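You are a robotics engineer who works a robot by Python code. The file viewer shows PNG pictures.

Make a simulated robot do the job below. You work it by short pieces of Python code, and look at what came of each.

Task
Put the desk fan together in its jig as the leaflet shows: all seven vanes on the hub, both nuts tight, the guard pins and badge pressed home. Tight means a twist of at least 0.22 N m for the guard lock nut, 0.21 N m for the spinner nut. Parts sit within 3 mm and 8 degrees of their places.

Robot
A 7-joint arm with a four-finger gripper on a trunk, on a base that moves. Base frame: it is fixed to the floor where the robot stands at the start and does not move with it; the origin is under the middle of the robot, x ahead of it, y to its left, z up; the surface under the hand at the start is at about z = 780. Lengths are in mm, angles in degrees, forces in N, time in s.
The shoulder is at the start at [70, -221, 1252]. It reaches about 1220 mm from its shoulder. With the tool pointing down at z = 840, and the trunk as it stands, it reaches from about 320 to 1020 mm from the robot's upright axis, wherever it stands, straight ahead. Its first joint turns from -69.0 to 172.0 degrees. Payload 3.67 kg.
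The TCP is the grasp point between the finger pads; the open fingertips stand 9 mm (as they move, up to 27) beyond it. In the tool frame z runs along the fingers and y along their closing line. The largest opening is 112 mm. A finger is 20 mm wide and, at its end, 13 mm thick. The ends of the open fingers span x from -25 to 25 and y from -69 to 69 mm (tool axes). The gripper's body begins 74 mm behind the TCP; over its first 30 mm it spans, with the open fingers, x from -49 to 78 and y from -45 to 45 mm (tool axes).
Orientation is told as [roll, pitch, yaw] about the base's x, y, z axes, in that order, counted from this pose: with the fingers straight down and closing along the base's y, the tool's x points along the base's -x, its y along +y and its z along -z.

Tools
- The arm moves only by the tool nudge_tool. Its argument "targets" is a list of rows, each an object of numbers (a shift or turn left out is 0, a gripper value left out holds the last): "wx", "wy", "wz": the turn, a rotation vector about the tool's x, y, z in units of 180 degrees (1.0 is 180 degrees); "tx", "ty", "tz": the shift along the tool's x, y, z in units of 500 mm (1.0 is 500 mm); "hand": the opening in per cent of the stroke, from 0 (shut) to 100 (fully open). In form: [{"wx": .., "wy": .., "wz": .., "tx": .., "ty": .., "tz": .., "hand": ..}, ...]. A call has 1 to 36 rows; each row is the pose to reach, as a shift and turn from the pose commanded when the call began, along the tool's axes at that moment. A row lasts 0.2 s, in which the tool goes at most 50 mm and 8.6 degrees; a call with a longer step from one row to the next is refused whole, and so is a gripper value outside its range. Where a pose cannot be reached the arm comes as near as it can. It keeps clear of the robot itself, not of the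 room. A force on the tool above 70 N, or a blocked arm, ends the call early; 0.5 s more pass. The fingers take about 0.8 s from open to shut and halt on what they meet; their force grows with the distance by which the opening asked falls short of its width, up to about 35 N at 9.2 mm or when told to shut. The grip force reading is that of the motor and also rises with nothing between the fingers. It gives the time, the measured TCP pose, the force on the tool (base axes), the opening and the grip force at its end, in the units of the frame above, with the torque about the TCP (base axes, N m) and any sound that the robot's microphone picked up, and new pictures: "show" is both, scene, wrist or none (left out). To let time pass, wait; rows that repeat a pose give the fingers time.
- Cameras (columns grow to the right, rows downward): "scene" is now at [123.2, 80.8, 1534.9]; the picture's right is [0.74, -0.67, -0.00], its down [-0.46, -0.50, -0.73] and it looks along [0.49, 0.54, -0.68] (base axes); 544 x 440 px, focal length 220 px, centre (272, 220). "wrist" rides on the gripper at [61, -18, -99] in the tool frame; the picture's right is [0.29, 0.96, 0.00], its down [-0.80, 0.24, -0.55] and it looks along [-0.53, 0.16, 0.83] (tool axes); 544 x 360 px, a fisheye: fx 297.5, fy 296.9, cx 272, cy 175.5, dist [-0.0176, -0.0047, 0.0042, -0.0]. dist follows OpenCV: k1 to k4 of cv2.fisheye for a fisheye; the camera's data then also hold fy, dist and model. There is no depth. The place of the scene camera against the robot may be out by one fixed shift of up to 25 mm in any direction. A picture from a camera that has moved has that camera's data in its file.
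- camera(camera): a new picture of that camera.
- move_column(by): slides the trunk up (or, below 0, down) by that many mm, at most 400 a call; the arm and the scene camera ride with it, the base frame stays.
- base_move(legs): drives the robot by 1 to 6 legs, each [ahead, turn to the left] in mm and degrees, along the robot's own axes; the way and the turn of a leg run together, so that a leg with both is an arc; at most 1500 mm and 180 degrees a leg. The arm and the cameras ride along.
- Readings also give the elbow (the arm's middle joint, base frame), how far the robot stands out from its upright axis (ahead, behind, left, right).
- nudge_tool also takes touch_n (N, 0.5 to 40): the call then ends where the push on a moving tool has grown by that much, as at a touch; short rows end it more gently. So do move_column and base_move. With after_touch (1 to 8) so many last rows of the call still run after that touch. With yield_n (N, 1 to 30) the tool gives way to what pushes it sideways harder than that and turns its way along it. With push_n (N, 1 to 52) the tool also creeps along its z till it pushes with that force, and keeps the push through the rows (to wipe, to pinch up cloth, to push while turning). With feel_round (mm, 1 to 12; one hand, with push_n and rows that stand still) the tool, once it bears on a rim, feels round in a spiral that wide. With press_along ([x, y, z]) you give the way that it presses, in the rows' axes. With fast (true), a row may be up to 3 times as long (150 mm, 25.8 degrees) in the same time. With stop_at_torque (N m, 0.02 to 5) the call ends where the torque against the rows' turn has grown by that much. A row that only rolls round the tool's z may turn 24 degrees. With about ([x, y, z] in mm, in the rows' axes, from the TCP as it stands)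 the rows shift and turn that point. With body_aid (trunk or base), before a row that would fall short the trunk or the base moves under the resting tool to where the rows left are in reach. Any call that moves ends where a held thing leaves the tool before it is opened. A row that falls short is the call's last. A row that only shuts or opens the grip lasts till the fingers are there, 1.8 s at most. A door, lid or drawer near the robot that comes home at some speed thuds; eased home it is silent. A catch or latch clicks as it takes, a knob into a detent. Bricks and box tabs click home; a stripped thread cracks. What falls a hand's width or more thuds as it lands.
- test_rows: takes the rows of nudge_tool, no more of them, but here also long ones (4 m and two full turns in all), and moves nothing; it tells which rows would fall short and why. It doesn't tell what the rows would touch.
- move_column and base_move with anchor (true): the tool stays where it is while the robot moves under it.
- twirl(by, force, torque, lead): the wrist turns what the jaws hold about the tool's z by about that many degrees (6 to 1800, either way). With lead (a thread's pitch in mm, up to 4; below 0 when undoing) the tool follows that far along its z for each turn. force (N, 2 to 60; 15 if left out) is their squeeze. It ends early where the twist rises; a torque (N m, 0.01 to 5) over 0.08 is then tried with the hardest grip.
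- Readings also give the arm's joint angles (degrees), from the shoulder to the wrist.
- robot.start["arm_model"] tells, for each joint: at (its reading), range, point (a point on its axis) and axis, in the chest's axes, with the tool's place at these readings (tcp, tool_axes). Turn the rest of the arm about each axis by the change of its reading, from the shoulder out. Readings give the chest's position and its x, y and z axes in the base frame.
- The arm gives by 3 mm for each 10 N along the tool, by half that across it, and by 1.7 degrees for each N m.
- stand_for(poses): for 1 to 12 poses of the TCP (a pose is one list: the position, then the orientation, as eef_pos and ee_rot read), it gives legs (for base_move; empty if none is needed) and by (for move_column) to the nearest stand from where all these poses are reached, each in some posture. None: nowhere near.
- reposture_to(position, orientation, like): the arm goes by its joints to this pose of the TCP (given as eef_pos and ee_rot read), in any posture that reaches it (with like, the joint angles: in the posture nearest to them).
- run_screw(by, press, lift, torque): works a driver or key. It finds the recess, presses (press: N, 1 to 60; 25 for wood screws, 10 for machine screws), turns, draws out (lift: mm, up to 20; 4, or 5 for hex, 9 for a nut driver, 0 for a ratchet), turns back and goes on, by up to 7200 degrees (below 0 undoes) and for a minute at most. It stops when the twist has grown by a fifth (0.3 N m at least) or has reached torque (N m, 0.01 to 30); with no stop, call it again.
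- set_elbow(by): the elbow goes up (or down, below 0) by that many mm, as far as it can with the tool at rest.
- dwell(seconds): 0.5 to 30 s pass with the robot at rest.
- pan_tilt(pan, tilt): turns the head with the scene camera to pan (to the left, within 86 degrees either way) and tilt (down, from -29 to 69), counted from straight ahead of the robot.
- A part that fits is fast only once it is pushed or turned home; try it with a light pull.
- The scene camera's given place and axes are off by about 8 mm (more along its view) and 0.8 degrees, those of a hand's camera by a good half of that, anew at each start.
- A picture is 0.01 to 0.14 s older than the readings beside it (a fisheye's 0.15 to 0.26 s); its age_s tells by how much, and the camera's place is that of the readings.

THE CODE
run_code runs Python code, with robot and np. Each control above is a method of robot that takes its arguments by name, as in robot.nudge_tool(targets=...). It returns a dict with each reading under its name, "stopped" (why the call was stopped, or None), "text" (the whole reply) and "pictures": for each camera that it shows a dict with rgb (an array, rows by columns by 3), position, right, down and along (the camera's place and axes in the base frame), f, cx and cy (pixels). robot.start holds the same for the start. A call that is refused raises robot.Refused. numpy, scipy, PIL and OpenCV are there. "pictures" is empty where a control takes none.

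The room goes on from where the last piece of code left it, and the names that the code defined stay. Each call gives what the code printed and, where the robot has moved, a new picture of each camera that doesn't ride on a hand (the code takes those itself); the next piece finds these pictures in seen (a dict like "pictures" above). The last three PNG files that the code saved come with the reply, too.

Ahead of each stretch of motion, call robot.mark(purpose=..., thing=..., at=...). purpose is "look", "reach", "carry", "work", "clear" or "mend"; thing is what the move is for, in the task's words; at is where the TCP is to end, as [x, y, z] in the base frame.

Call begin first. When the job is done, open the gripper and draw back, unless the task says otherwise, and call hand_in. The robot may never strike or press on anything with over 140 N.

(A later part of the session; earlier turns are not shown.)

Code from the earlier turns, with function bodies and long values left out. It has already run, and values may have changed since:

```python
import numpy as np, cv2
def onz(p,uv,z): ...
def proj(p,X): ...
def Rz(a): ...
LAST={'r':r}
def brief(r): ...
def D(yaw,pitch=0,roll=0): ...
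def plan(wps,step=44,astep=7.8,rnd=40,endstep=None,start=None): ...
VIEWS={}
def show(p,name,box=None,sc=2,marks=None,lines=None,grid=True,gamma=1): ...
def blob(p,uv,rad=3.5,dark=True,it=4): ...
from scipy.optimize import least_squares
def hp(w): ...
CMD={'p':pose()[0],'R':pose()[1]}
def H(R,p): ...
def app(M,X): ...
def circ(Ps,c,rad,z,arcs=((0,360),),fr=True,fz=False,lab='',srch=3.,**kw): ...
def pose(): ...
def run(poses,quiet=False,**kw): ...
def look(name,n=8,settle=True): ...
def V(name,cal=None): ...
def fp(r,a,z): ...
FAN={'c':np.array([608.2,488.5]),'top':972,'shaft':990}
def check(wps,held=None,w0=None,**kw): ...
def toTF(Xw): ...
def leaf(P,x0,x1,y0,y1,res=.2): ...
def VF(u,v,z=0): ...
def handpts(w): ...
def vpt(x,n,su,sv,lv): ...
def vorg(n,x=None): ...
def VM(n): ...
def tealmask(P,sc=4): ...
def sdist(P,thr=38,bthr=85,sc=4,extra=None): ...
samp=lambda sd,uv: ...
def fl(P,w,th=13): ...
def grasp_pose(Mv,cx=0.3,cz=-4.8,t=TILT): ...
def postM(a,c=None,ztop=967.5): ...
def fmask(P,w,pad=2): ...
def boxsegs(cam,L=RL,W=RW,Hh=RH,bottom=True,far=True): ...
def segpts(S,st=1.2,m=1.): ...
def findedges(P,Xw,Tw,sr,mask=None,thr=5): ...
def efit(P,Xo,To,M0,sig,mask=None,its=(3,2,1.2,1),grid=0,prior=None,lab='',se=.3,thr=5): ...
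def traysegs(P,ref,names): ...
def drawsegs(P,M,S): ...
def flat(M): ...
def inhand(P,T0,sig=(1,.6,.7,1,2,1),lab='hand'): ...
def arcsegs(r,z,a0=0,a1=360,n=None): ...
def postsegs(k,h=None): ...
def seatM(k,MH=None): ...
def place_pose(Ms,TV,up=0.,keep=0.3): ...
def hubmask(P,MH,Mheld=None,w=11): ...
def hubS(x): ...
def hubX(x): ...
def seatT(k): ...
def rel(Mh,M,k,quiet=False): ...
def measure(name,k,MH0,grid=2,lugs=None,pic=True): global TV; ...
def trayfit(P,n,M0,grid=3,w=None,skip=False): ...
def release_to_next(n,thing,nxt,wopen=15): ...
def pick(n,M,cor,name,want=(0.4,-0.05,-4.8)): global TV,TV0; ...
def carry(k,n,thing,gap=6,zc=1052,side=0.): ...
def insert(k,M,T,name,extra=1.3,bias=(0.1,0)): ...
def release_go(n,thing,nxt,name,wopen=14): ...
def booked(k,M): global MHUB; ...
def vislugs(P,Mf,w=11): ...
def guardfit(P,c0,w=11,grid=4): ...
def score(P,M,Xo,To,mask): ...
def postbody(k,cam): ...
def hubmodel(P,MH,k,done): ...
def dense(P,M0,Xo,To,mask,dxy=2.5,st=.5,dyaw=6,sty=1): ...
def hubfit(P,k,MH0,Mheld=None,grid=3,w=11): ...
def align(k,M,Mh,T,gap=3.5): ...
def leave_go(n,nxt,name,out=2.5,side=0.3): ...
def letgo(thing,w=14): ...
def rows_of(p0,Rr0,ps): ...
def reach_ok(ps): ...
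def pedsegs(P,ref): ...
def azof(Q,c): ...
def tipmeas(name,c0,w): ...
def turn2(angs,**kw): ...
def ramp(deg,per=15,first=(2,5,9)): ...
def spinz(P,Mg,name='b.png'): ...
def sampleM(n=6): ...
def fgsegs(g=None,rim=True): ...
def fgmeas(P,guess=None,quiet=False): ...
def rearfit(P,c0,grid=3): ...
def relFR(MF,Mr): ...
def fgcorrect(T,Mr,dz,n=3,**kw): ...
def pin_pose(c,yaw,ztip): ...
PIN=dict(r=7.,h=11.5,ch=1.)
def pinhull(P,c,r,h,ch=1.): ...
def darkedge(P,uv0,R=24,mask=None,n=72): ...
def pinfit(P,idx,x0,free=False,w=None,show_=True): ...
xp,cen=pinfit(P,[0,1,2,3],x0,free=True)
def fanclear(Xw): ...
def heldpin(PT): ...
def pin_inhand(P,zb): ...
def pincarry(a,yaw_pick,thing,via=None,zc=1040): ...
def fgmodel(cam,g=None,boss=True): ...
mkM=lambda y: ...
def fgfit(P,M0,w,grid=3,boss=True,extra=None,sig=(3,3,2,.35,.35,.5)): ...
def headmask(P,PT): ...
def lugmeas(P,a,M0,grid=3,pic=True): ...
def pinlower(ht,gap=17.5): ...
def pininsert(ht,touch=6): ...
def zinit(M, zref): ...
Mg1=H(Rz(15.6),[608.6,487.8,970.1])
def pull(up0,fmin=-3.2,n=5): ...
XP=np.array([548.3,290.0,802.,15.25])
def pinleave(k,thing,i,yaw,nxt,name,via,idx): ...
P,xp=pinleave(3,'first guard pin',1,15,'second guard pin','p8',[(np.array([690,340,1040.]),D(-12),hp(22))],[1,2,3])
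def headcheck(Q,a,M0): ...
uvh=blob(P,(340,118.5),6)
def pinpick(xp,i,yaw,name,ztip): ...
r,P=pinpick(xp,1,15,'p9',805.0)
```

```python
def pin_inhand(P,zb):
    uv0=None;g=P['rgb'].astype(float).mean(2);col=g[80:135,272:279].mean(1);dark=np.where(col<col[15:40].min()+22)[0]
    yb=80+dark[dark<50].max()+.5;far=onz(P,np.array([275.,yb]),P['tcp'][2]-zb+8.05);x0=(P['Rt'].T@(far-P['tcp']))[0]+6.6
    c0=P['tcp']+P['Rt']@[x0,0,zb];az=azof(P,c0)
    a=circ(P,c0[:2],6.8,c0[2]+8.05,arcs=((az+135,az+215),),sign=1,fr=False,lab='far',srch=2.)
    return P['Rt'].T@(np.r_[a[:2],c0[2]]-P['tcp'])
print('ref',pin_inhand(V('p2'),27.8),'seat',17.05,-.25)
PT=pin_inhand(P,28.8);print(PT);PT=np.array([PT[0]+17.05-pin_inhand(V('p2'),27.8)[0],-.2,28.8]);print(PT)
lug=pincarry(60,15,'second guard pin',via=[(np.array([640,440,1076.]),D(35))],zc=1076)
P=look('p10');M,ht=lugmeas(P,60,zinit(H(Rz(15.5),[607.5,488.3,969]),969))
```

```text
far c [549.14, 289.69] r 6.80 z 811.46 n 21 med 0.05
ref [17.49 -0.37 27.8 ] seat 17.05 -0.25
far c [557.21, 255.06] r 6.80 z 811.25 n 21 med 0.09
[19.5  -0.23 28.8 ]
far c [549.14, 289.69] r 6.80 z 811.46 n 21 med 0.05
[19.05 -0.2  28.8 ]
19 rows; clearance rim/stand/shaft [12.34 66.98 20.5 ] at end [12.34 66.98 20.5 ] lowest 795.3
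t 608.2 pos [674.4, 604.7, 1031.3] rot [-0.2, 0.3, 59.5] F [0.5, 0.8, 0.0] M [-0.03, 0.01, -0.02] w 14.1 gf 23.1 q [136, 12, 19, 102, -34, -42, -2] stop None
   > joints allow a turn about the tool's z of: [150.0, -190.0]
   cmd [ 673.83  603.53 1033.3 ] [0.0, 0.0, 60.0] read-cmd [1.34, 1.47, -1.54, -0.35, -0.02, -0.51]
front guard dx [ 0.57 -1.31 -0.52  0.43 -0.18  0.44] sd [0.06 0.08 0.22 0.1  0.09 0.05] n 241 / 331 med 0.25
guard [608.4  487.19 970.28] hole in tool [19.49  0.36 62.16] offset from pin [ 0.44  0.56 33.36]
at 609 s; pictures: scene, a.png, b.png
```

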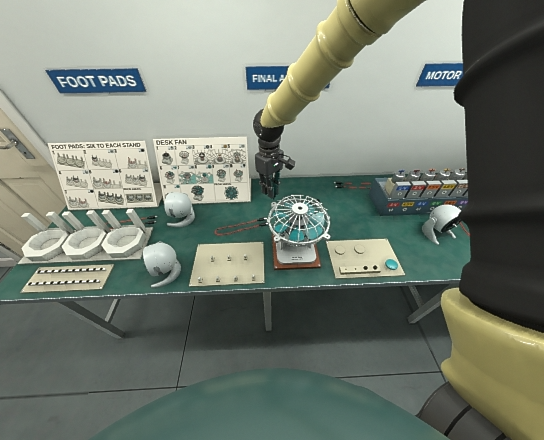

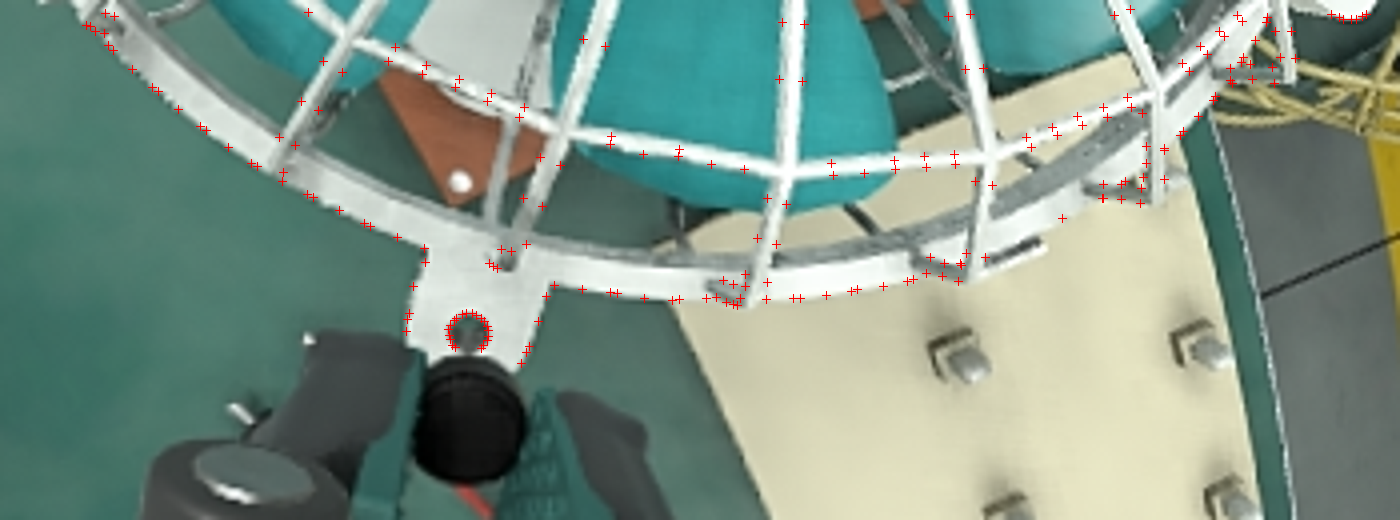

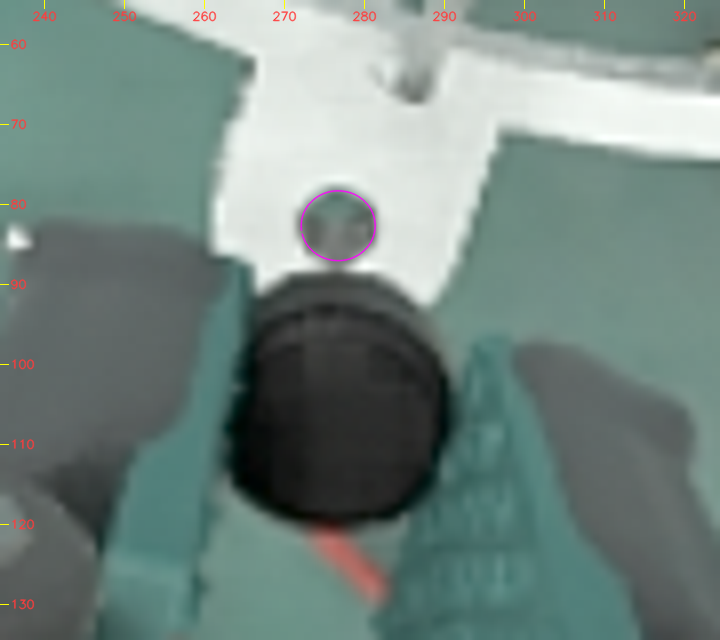

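```python
r=pinlower(ht,gap=18.8)
P=look('p11');M,ht=lugmeas(P,60,zinit(M,968.6),grid=2)
```

```text
t 609.9 pos [674.0, 604.0, 1018.1] rot [-0.1, 0.3, 59.3] F [0.2, 0.2, 0.7] M [-0.01, -0.02, 0.01] w 14.1 gf 22.8 q [135, 11, 19, 102, -34, -41, -2] stop None
   > joints allow a turn about the tool's z of: [150.0, -190.0]
   cmd [ 673.12  603.43 1018.74] [0.0, 0.0, 60.0] read-cmd [1.6, 1.26, -1.05, -0.31, 0.03, -0.6]
front guard dx [-1.43 -0.55  0.94  0.34 -0.12 -0.03] sd [0.05 0.06 0.19 0.09 0.07 0.04] n 215 / 324 med 0.25
guard [607.17 486.27 970.68] hole in tool [20.46  0.34 47.42] offset from pin [ 1.41  0.54 18.62]
at 610 s; pictures: scene, a.png, b.png
```

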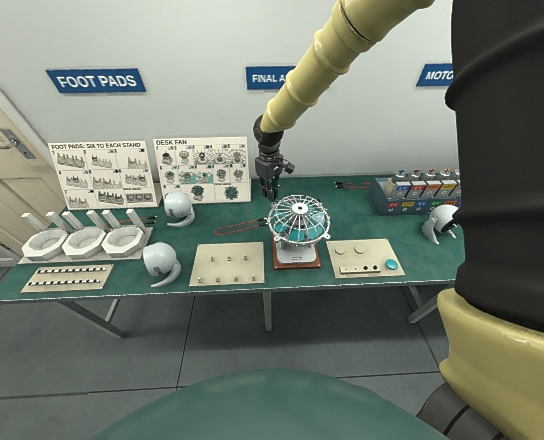

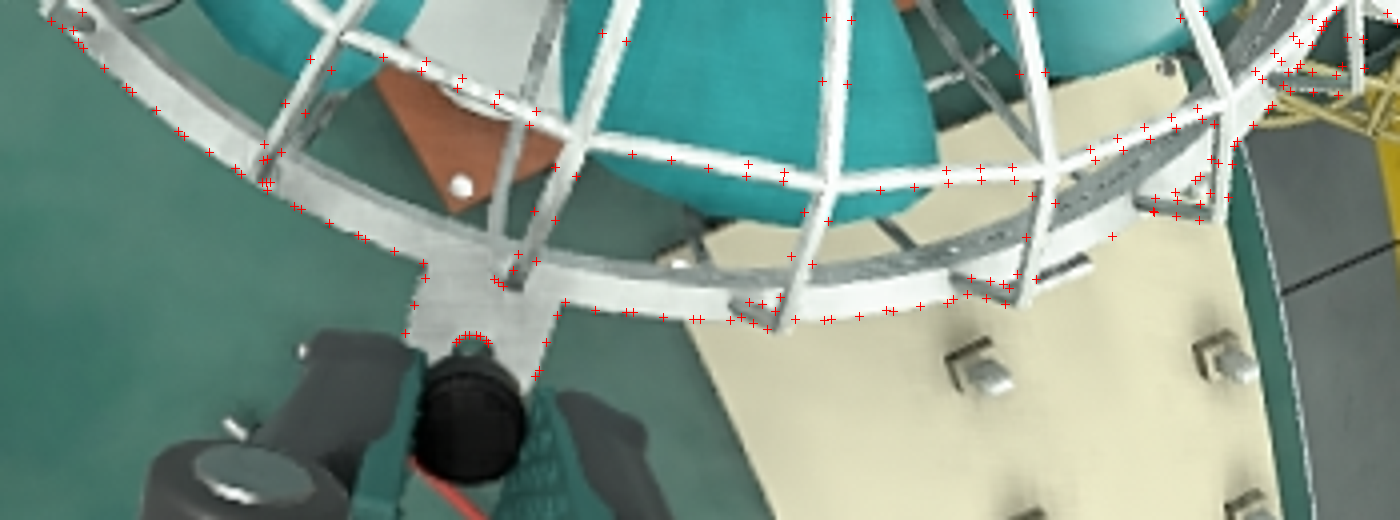

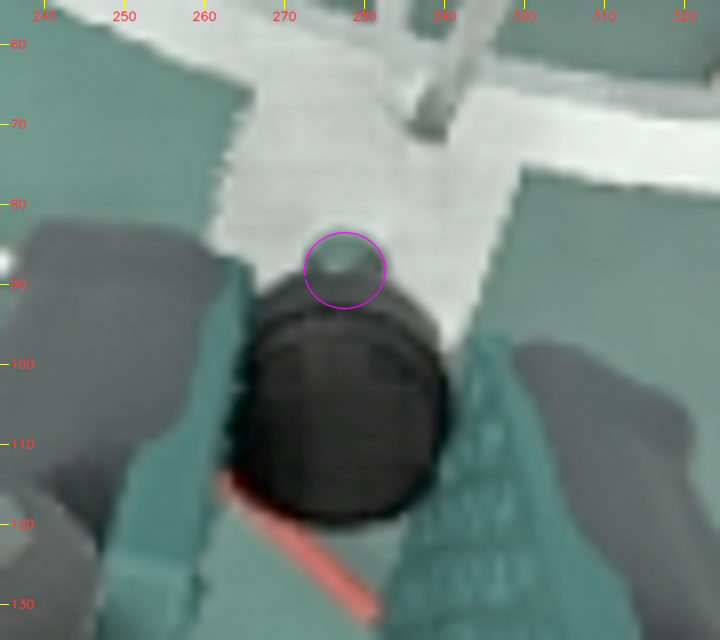

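```python
p,R=pose();o=ht-PT;d=R@np.array([o[0],o[1],0])
r=run([(p+d+[0,0,-.5],R),(p+d+[0,0,-1],R)])
P=look('p12');M,ht=lugmeas(P,60,zinit(M,969.3),grid=2)
if np.abs((ht-PT)[:2]).max()<.8:
    r=pininsert(ht-[0,0,3.5])
    P=look('p13');M,ht=lugmeas(P,60,zinit(M,969.3),grid=2);brief(LAST['r'])
```

```text
t 611.1 pos [674.2, 602.9, 1015.3] rot [-0.1, 0.3, 59.3] F [-0.2, -0.7, -0.5] M [-0.02, -0.04, 0.01] w 14.1 gf 23.3 q [135, 11, 18, 102, -34, -40, -2] stop None
   > joints allow a turn about the tool's z of: [150.0, -190.0]
   cmd [ 671.95  602.48 1017.74] [0.0, 0.0, 60.0] read-cmd [3.11, 0.59, -1.64, -0.34, 0.03, -0.64]
front guard dx [-0.08  0.51 -1.76  0.5  -0.15  0.07] sd [0.05 0.06 0.17 0.09 0.07 0.04] n 207 / 328 med 0.16
guard [606.96 486.74 969.88] hole in tool [18.76  0.35 46.95] offset from pin [-0.3   0.55 18.15]
t 613.5 pos [674.0, 605.0, 1002.1] rot [-0.4, 0.1, 59.5] F [2.1, 0.0, 4.3] M [-0.09, -0.04, 0.04] w 14.1 gf 23.5 q [134, 11, 18, 102, -34, -39, -2] stop None
   > joints allow a turn about the tool's z of: [150.0, -190.0]
   cmd [ 671.66  602.96 1002.29] [0.0, 0.0, 60.0] read-cmd [2.84, 1.29, 0.13, -0.29, -0.26, -0.5]
front guard dx [-0.3  -0.21 -1.62  0.47 -0.03 -0.  ] sd [0.05 0.06 0.17 0.09 0.07 0.04] n 198 / 333 med 0.24
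guard [606.73 486.45 967.98] hole in tool [19.38 -0.09 33.6 ] offset from pin [0.33 0.11 4.8 ]
t 614.0 pos [673.9, 605.0, 1002.0] rot [-0.4, 0.1, 59.5] F [3.3, 0.8, 5.6] M [-0.09, -0.03, 0.0] w 14.1 gf 23.7 q [134, 11, 18, 102, -34, -39, -2] stop None
   > mean force: [1.83, 0.12, 4.58]
at 614 s; pictures: scene, a.png, b.png
```

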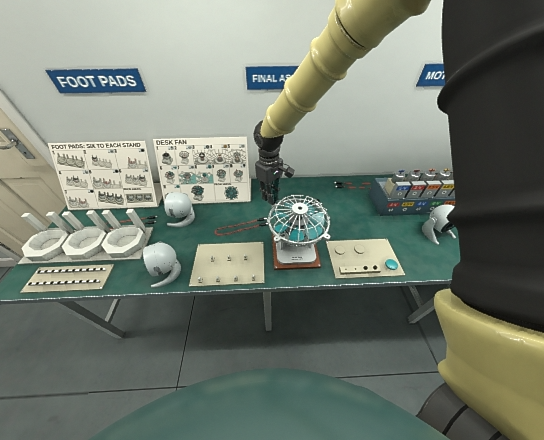

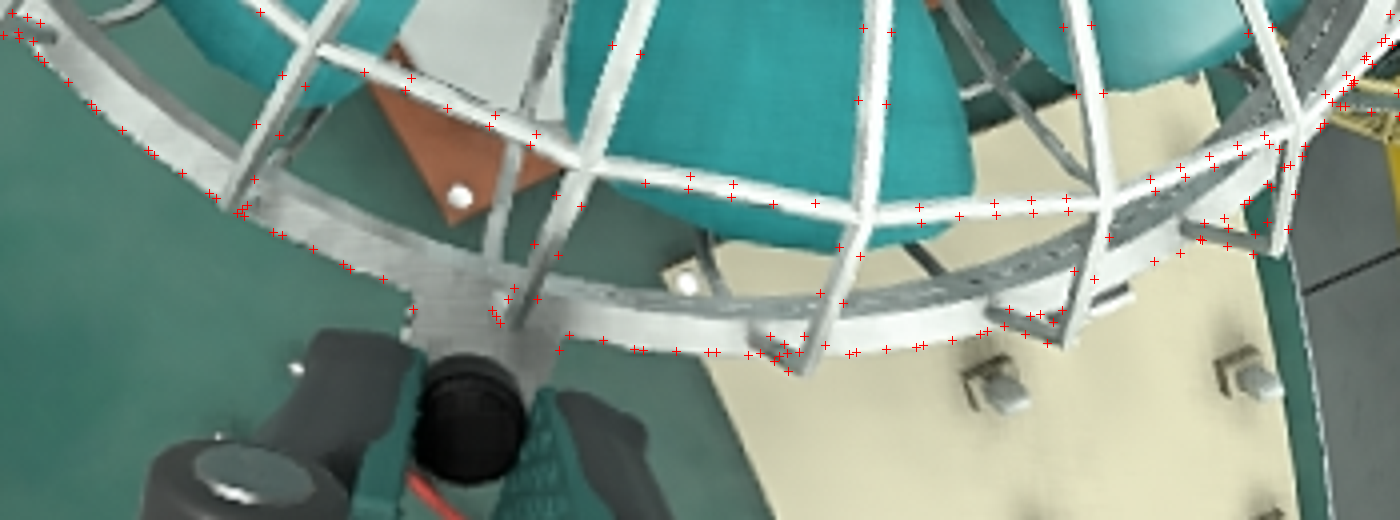

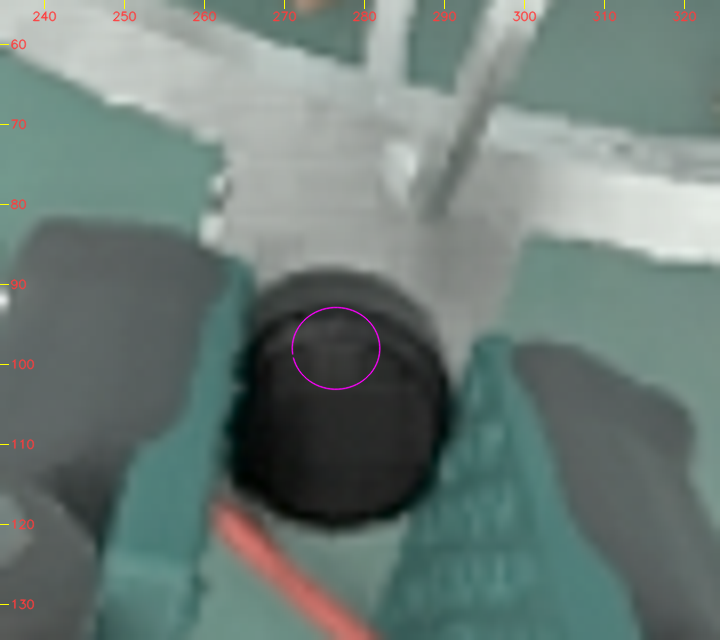

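```python
def pinpress(thing,left,lat=(0,0)):
    p,R=pose();robot.mark(purpose='work',thing=thing,at=[float(p[0]),float(p[1]),float(p[2]-left)])
    D_=left+2.6;l=np.r_[lat,0]
    r=run([(p+l+[0,0,-z],R) for z in np.linspace(0,D_,6)[1:]]+[(p+l+[0,0,-D_],R)]*2)
    return r
r=pinpress('second guard pin',4.8,lat=(.3,0))
P=look('p14',settle=False);M,ht=lugmeas(P,60,zinit(M,968.3),grid=2)
if 'snap' in r['text']:
    fz=r['ft_force'][2];r=pull(fz*.3+1.6,fmin=-2.6)
    P=look('p15',settle=False);M,ht=lugmeas(P,60,zinit(M,968.6),grid=2)
```

```text
t 615.5 pos [674.2, 603.8, 997.9] rot [-0.4, 0.2, 59.5] F [3.0, 0.0, 8.7] M [-0.11, 0.01, 0.04] w 14.1 gf 22.9 q [133, 10, 18, 102, -34, -39, -2] stop None
   > mean force: [2.56, -0.12, 8.45]
   > joints allow a turn about the tool's z of: [150.0, -190.0]
   > heard: snap
   cmd [671.96 602.96 994.89] [0.0, 0.0, 60.0] read-cmd [3.01, 1.35, 2.89, -0.35, -0.15, -0.52]
front guard dx [ 0.36 -0.03  0.66  0.52 -0.04  0.08] sd [0.05 0.06 0.15 0.08 0.07 0.04] n 198 / 335 med 0.24
guard [607.08 486.52 965.96] hole in tool [19.3   0.05 28.14] offset from pin [ 0.24  0.25 -0.66]
z 998.0 cmd 999.1 F [2.7, 1.9, -2.3] mean [1.35, 2.42, -1.67] []
z 998.2 cmd 1000.1 F [1.1, 1.0, -4.6] mean [1.85, 2.01, -3.88] []
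front guard dx [-0.01  0.04  1.08  0.23 -0.02 -0.01] sd [0.05 0.06 0.16 0.08 0.07 0.04] n 198 / 333 med 0.25
guard [607.07 486.56 971.58] hole in tool [19.27  0.07 28.17] offset from pin [ 0.22  0.27 -0.63]
at 617 s; pictures: scene, a.png, b.png
```

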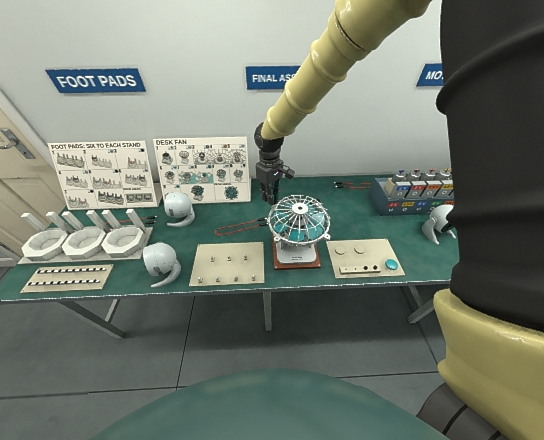

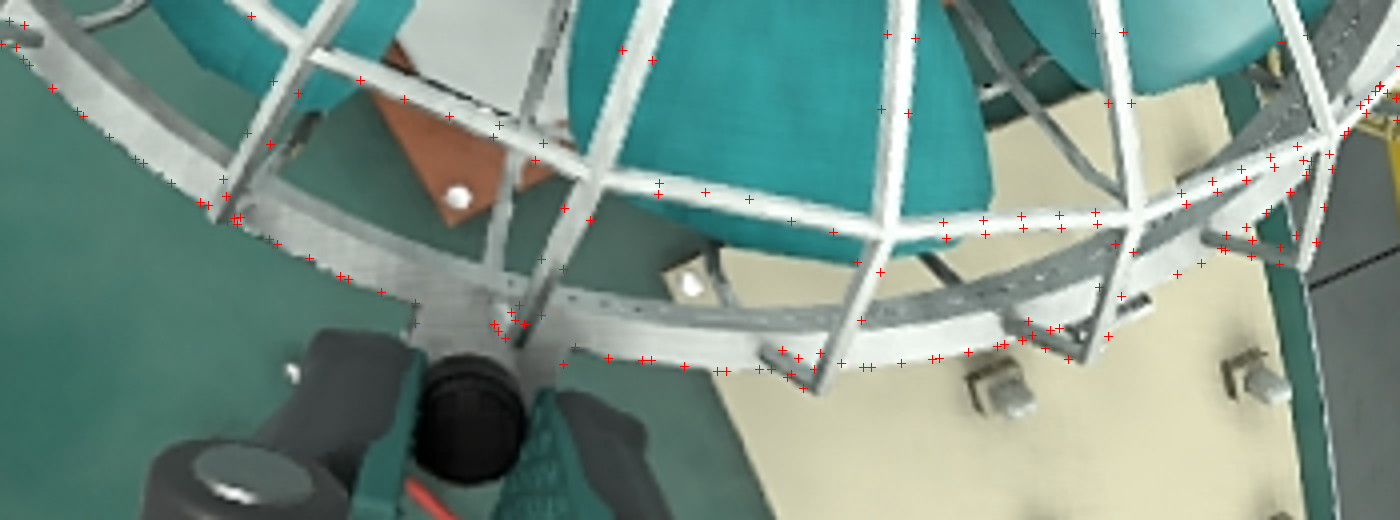

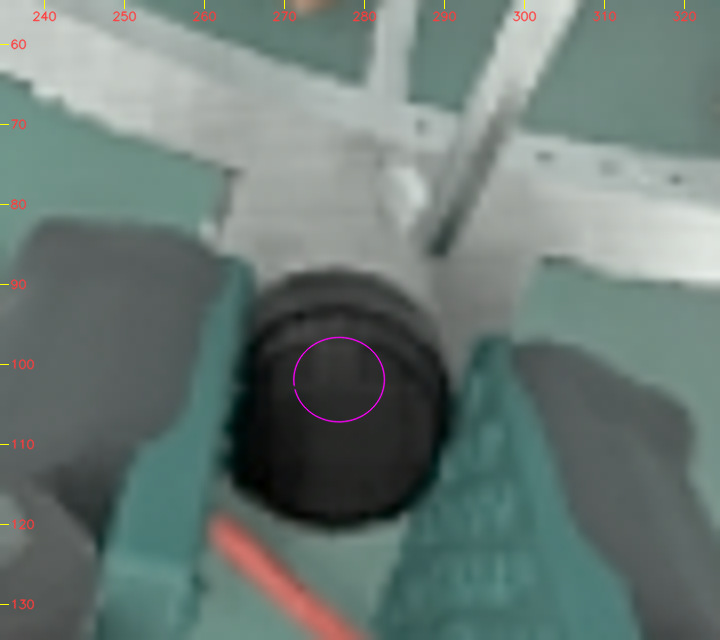

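```python
P,xp=pinleave(0,'second guard pin',2,105,'third guard pin','p16',[(np.array([655,560,1066.]),D(66),hp(22)),(np.array([590,370,1066.]),D(95),hp(22))],[2,3])
```

```text
t 617.8 pos [673.5, 603.5, 997.3] rot [-0.2, -0.1, 59.4] F [0.4, -0.1, 0.7] M [0.02, -0.02, 0.03] w 20.8 gf 0.1 q [133, 11, 18, 103, -34, -38, -2] stop None
   > joints allow a turn about the tool's z of: [150.0, -190.0]
   cmd [671.96 602.96 999.1 ] [0.0, 0.0, 60.0] read-cmd [2.02, 0.56, -1.64, -0.02, -0.21, -0.59]
clearance [17.03 91.42 59.89]
t 621.9 pos [560.9, 239.0, 845.8] rot [0.0, 0.2, 104.4] F [0.0, -1.1, -0.4] M [0.0, 0.01, -0.02] w 21.9 gf 0.0 q [137, 40, -8, 128, -92, -22, -24] stop None
   > joints allow a turn about the tool's z of: [200.0, -140.0]
   cmd [562.71 237.44 843.  ] [0.0, 0.0, 105.0] read-cmd [-1.18, 2.21, 2.86, -0.22, -0.06, -0.54]
pins [549.37 289.1  800.89  15.54] med 0.1 [72, 72]
at 622 s; pictures: scene, c.png, a.png
```

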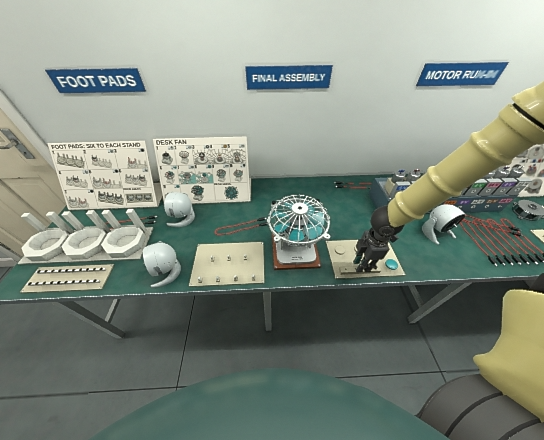

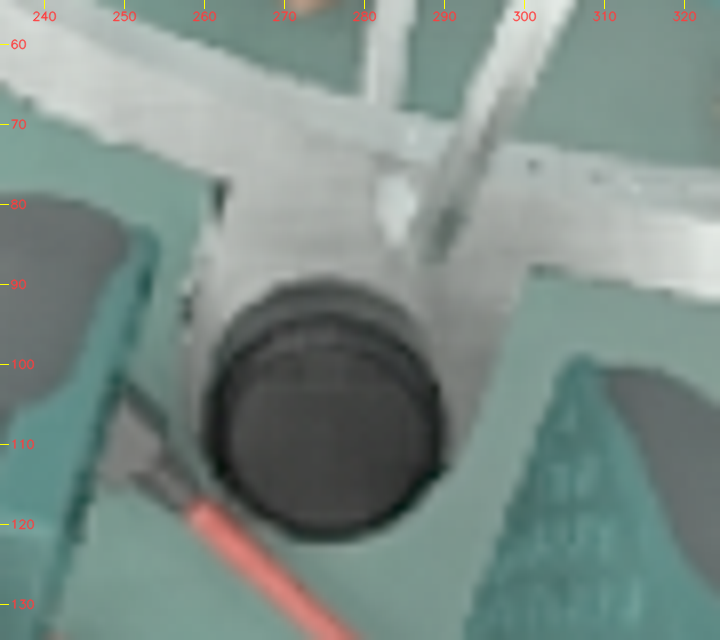

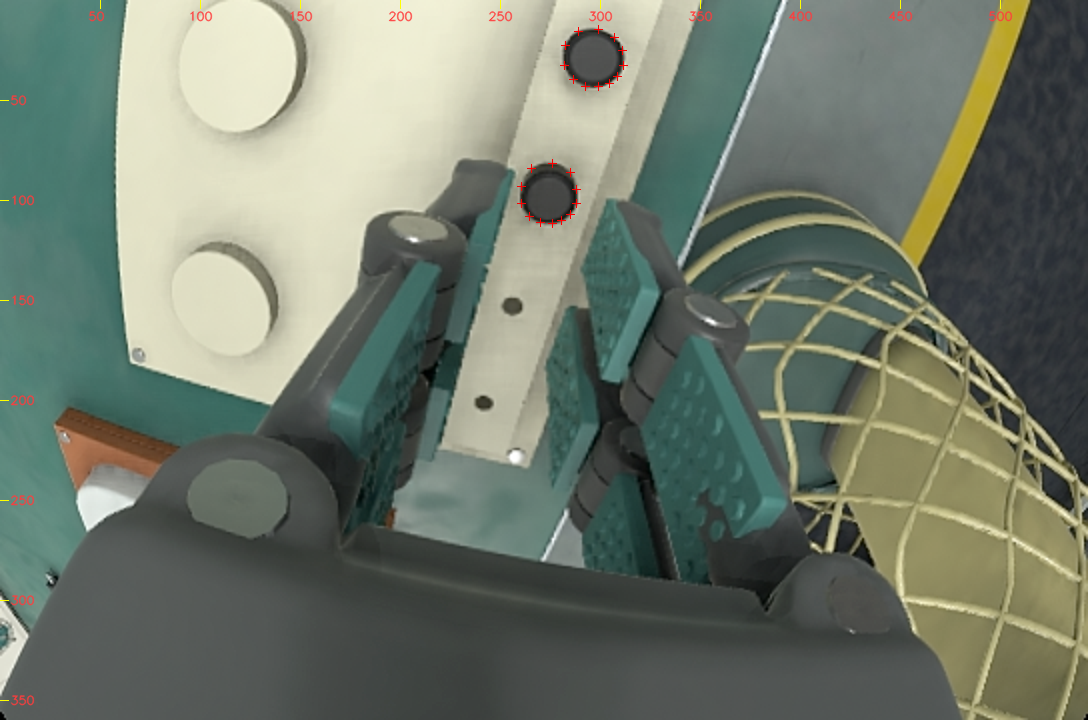

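```python
import inspect
P=V('p16');show(P,'a.png',gamma=.8,marks=np.vstack([e for e in pinfit.E.values() if len(e)])[::6])
print(cen(xp,2),cen(XP,2),XP,pose(),P['tcp'])
print(pin_pose(cen(xp,2),105,804.5))
for k in ['p8','p9','p10','p11','p12','p13','p14','p15','p16']:
    if k in VIEWS: print(k,V(k)['tcp'],VIEWS[k]['w'])
```

```text
[568.66 219.73 800.89] [567.24 220.54 802.  ] [548.3  290.   802.    15.25] (array([562.71, 237.44, 843.  ]), array([[ 0.26, -0.97,  0.  ],
       [-0.97, -0.26,  0.  ],
       [-0.  ,  0.  , -1.  ]])) [562.71 237.44 843.  ]
(array([564.13, 236.64, 831.5 ]), array([[ 0.26, -0.97,  0.  ],
       [-0.97, -0.26,  0.  ],
       [ 0.  ,  0.  , -1.  ]]))
p8 [574.67 259.8  843.  ] 21.6
p9 [575.98 260.33 832.  ] 14.1
p10 [ 673.83  603.53 1033.3 ] 14.1
p11 [ 673.12  603.43 1018.74] 14.1
p12 [ 671.95  602.48 1017.74] 14.1
p13 [ 671.66  602.96 1002.29] 14.1
p14 [671.96 602.96 994.89] 14.1
p15 [ 671.96  602.96 1000.1 ] 14.1
p16 [562.71 237.44 843.  ] 21.9
at 622 s; pictures: a.png
```

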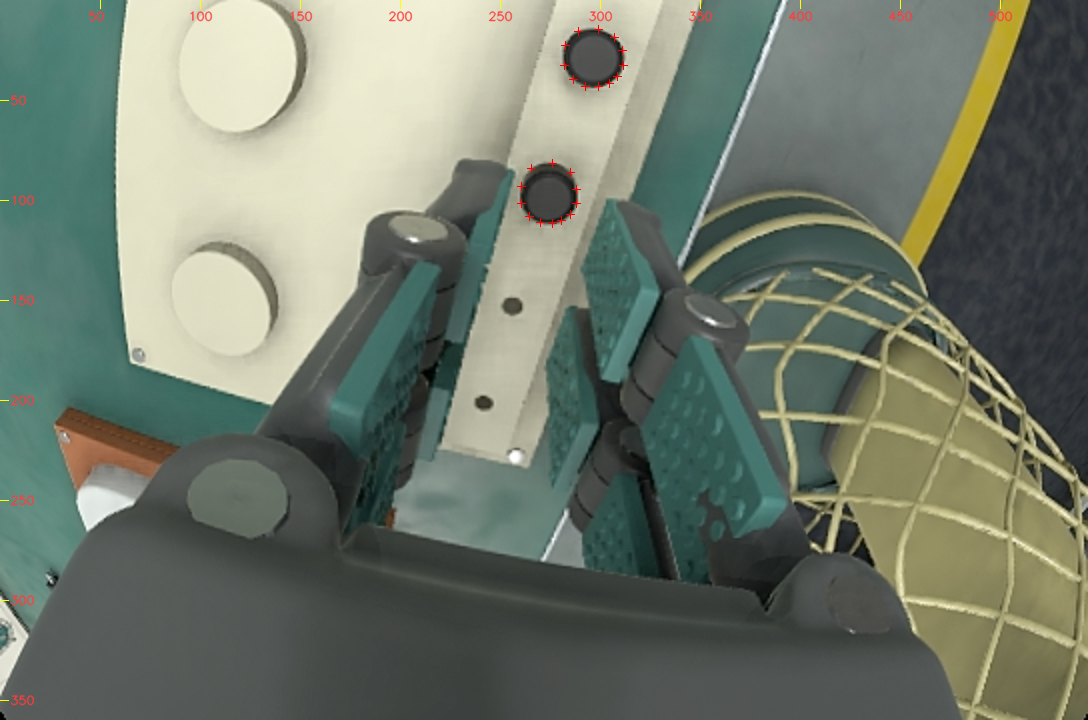

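```python
print(PT,LAST['r']['eef_pos'],LAST['r']['ee_rot'],LAST['r']['ft_force'],PIN)
for k in ['p1','p2','p3','p4','p5','p6','p7','p8','p9','p16']:
    if k in VIEWS: print(k,V(k)['tcp'],VIEWS[k]['w'],VIEWS[k]['position'],V(k)['position'])
x8,_=pinfit(V('p8'),[1,2],XP)
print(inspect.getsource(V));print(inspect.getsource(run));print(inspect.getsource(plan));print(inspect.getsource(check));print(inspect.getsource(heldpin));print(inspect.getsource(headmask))
```

```text
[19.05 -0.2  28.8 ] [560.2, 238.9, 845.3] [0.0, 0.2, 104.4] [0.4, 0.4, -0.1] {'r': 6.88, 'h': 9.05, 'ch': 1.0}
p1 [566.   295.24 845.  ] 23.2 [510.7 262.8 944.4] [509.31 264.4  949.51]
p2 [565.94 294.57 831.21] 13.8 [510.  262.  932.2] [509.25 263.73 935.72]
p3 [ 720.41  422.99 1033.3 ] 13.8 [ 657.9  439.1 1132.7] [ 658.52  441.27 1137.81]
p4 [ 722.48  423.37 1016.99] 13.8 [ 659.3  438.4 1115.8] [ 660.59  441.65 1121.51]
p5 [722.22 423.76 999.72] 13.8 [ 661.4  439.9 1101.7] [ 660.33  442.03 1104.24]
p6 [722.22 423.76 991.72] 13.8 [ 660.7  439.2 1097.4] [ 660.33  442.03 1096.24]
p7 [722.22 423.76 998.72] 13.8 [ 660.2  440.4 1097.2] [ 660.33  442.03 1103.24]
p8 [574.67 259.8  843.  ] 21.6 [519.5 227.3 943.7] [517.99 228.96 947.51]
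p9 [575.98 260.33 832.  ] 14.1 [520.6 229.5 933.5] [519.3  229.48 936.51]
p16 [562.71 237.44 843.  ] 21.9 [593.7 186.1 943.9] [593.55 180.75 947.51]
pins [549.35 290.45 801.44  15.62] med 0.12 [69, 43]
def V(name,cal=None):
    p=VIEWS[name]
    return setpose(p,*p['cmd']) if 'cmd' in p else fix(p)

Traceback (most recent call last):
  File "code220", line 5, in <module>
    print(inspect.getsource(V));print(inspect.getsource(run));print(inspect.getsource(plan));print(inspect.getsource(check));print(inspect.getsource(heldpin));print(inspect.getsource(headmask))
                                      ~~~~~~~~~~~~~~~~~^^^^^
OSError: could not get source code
at 622 s; pictures: none, as the robot has not moved
```

```python
r,P=pinpick(xp,2,105,'p17',804.5)
show(P,'a.png',gamma=.8)
show(V('p9'),'c.png',box=(235,55,325,135),sc=8,gamma=.6)
print(pin_inhand(P,28.8),pin_inhand(V('p9'),28.8))
```

```text
t 624.3 pos [562.3, 237.4, 833.0] rot [0.1, 0.2, 104.4] F [-0.6, -0.7, 1.3] M [-0.06, 0.02, -0.02] w 14.0 gf 23.1 q [135, 40, -8, 127, -93, -21, -22] stop None
   > mean force: [-0.01, -0.22, 0.54]
   > joints allow a turn about the tool's z of: [200.0, -230.0]
   cmd [564.13 236.64 831.5 ] [0.0, 0.0, 105.0] read-cmd [-1.02, 1.1, 2.16, -0.23, 0.06, -0.6]
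far c [568.99, 219.83] r 6.80 z 810.75 n 21 med 0.04
far c [557.21, 255.06] r 6.80 z 811.25 n 21 med 0.09
[17.49 -0.34 28.8 ] [19.5  -0.23 28.8 ]
at 624 s; pictures: scene, b.png, a.png, c.png
```

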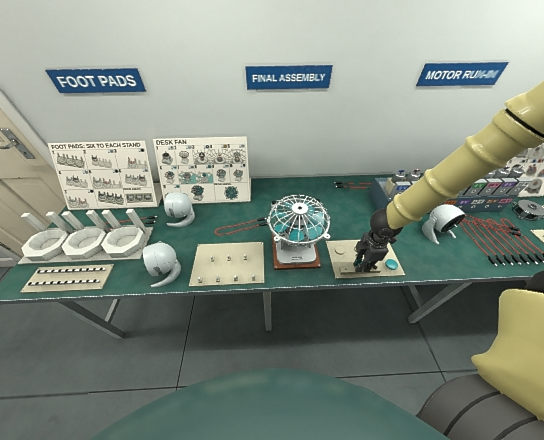

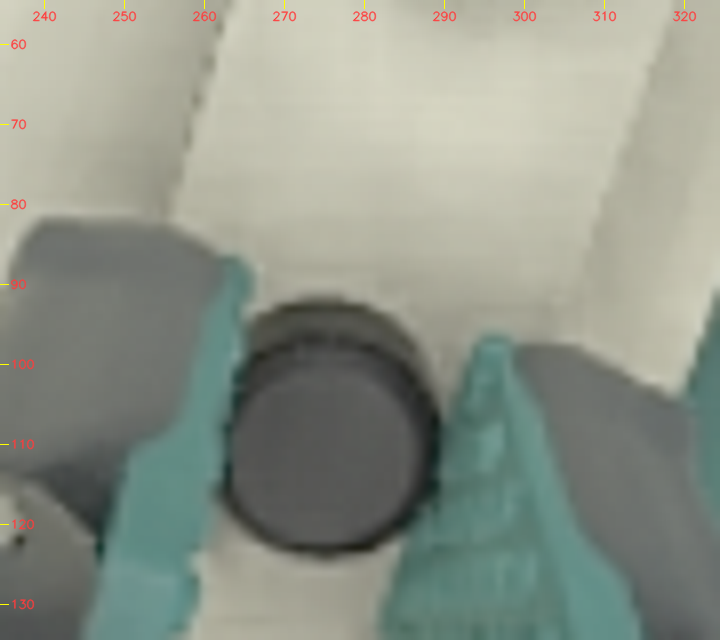

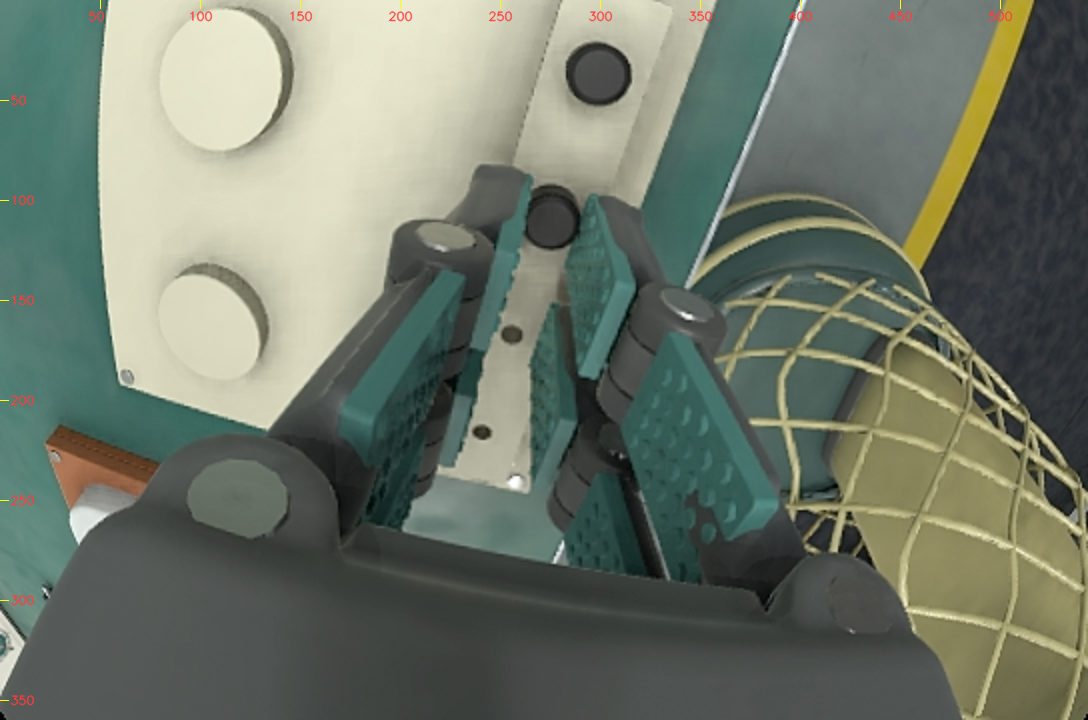

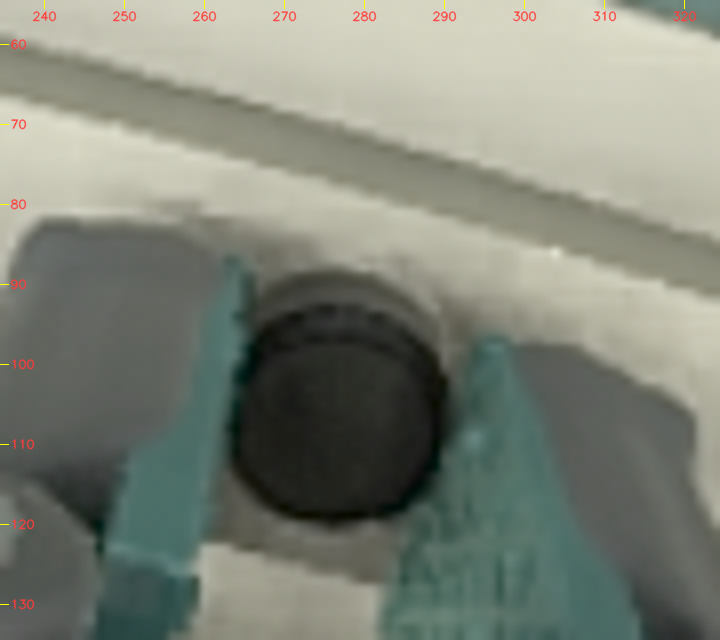

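```python
PT=np.array([17.05,-.2,28.8])
lug=pincarry(150,105,'third guard pin',via=[(np.array([462,445,1040.]),D(135))],zc=1040)
P=look('p18');M,ht=lugmeas(P,150,zinit(H(Rz(15.5),[607.5,488.3,969]),969))
```

```text
17 rows; clearance rim/stand/shaft [10.49 66.98 20.5 ] at end [12.34 66.98 20.5 ] lowest 794.9
t 628.7 pos [495.2, 556.2, 1032.1] rot [0.2, 0.2, 149.4] F [-0.1, -0.7, 0.3] M [0.0, 0.03, 0.02] w 14.0 gf 23.0 q [140, 23, 30, 128, -61, -41, -59] stop None
   > joints allow a turn about the tool's z of: [220.0, -120.0]
   cmd [ 493.81  553.82 1033.3 ] [0.0, 0.0, 150.0] read-cmd [1.66, 2.29, -0.93, -0.26, -0.08, -0.56]
front guard dx [-0.17 -0.22 -0.69  0.46  0.16  0.61] sd [0.06 0.06 0.19 0.08 0.1  0.04] n 240 / 350 med 0.25
guard [607.4  488.05 969.31] hole in tool [17.29  2.38 63.11] offset from pin [ 0.24  2.58 34.31]
at 629 s; pictures: scene, a.png, b.png
```

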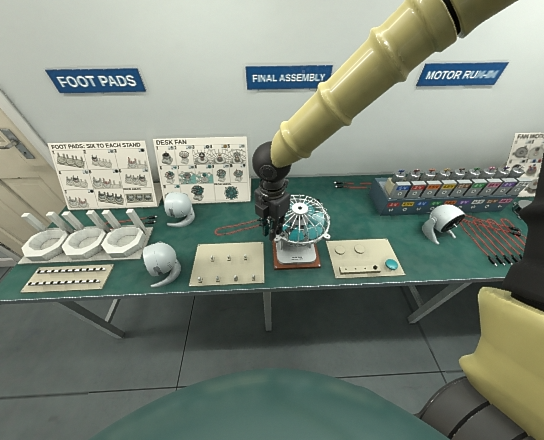

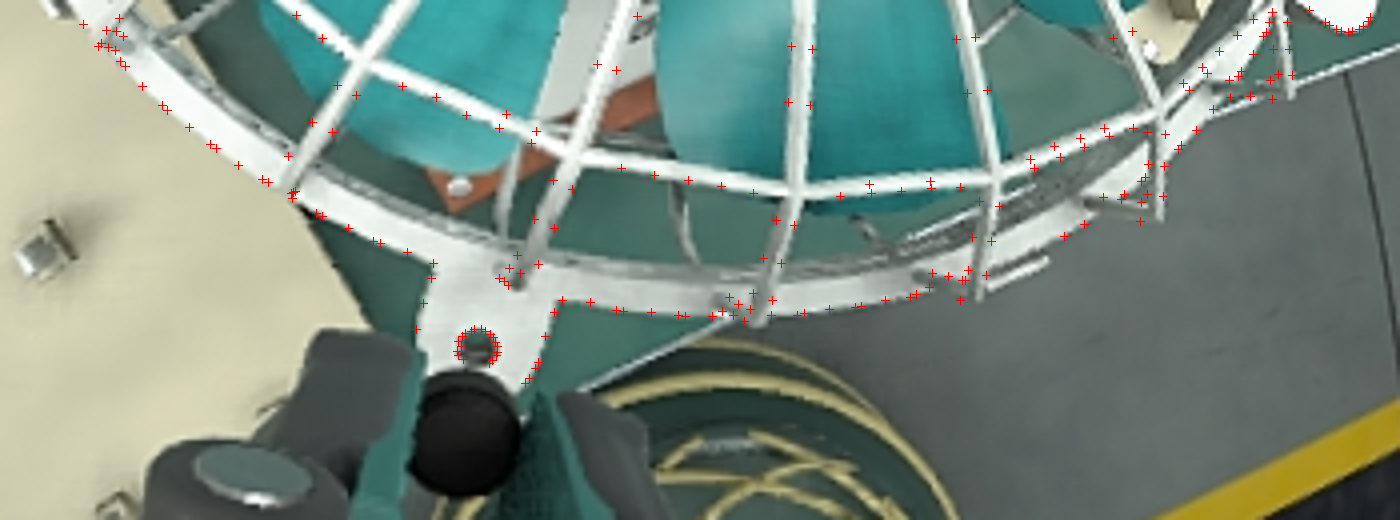

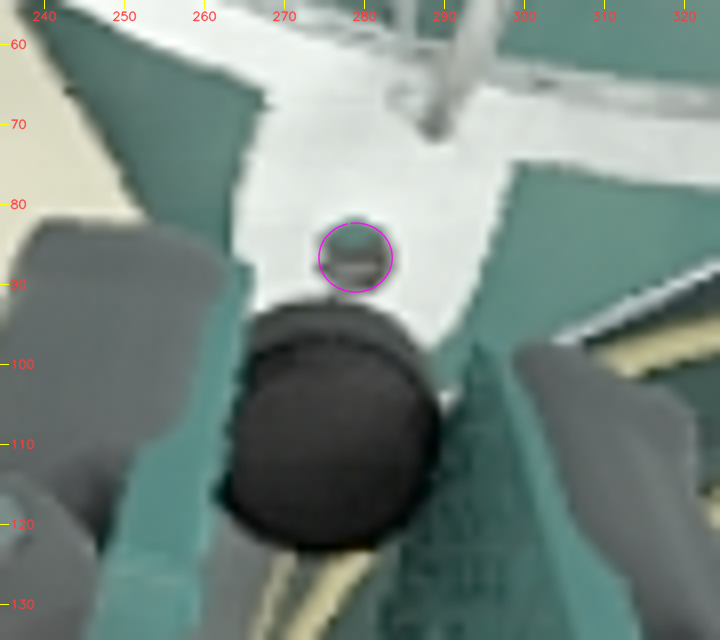

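```python
r=pinlower(ht,gap=18.8)
P=look('p19');M,ht=lugmeas(P,150,zinit(M,969),grid=2)
```

```text
t 630.5 pos [493.0, 552.8, 1016.6] rot [0.2, 0.3, 149.4] F [0.8, 0.1, 0.0] M [0.02, 0.0, -0.01] w 14.0 gf 23.2 q [139, 22, 29, 128, -64, -40, -57] stop None
   > joints allow a turn about the tool's z of: [220.0, -120.0]
   cmd [ 492.72  551.48 1017.79] [0.0, 0.0, 150.0] read-cmd [1.18, 2.44, -0.26, -0.34, -0.11, -0.61]
front guard dx [-0.59  0.08 -1.06  0.49  0.13 -0.05] sd [0.06 0.06 0.18 0.07 0.09 0.04] n 208 / 338 med 0.25
guard [606.81 487.97 969.02] hole in tool [16.58  0.08 47.88] offset from pin [-0.47  0.28 19.08]
at 631 s; pictures: scene, a.png, b.png
```

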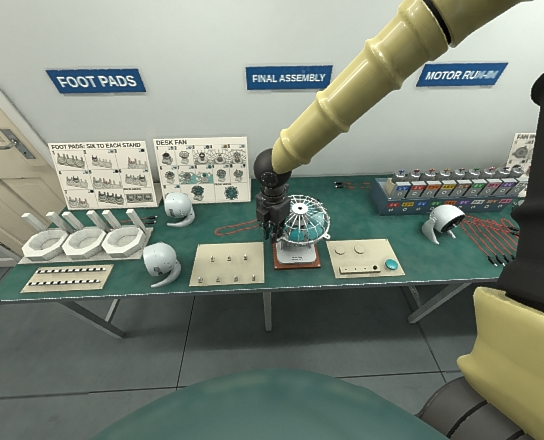

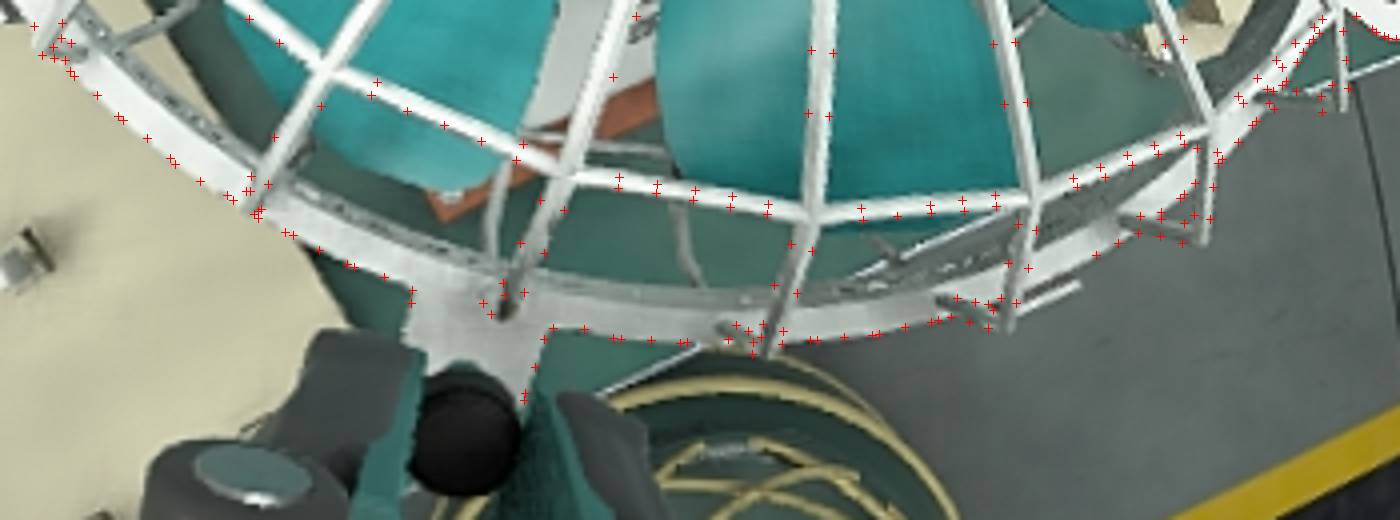

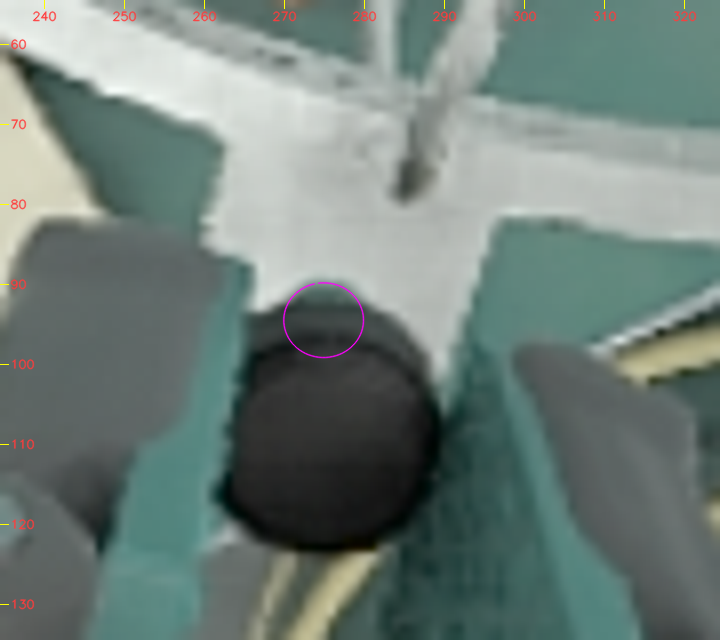

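```python
r=pininsert(ht-[0,0,3.5])
P=look('p20',settle=False);M2,ht2=lugmeas(P,150,zinit(M,969),grid=2)
```

```text
t 633.5 pos [492.0, 553.1, 1003.6] rot [0.0, 0.7, 149.5] F [2.1, 0.9, -0.6] M [0.05, -0.07, 0.03] w 14.0 gf 22.9 q [138, 21, 28, 128, -66, -38, -55] stop stopped in row 9: the force on the tool changed by as much as was asked; the commanded pose now lies on the row's line, as far along as the tool got
   > joints allow a turn about the tool's z of: [220.0, -120.0]
   > stopped in row 9: the force on the tool changed by as much as was asked; the commanded pose now lies on the row's line, as far along as the tool got
   cmd [ 492.23  551.47 1003.24] [0.0, 0.0, 150.0] read-cmd [0.23, 2.25, -0.02, -0.29, -0.54, -0.52]
front guard dx [ 0.42 -0.45 -0.74  0.38  0.49  0.09] sd [0.07 0.05 0.17 0.07 0.09 0.04] n 197 / 351 med 0.25
guard [607.33 487.65 967.9 ] hole in tool [17.63  0.03 34.11] offset from pin [0.58 0.23 5.31]
at 633 s; pictures: scene, a.png, b.png
```

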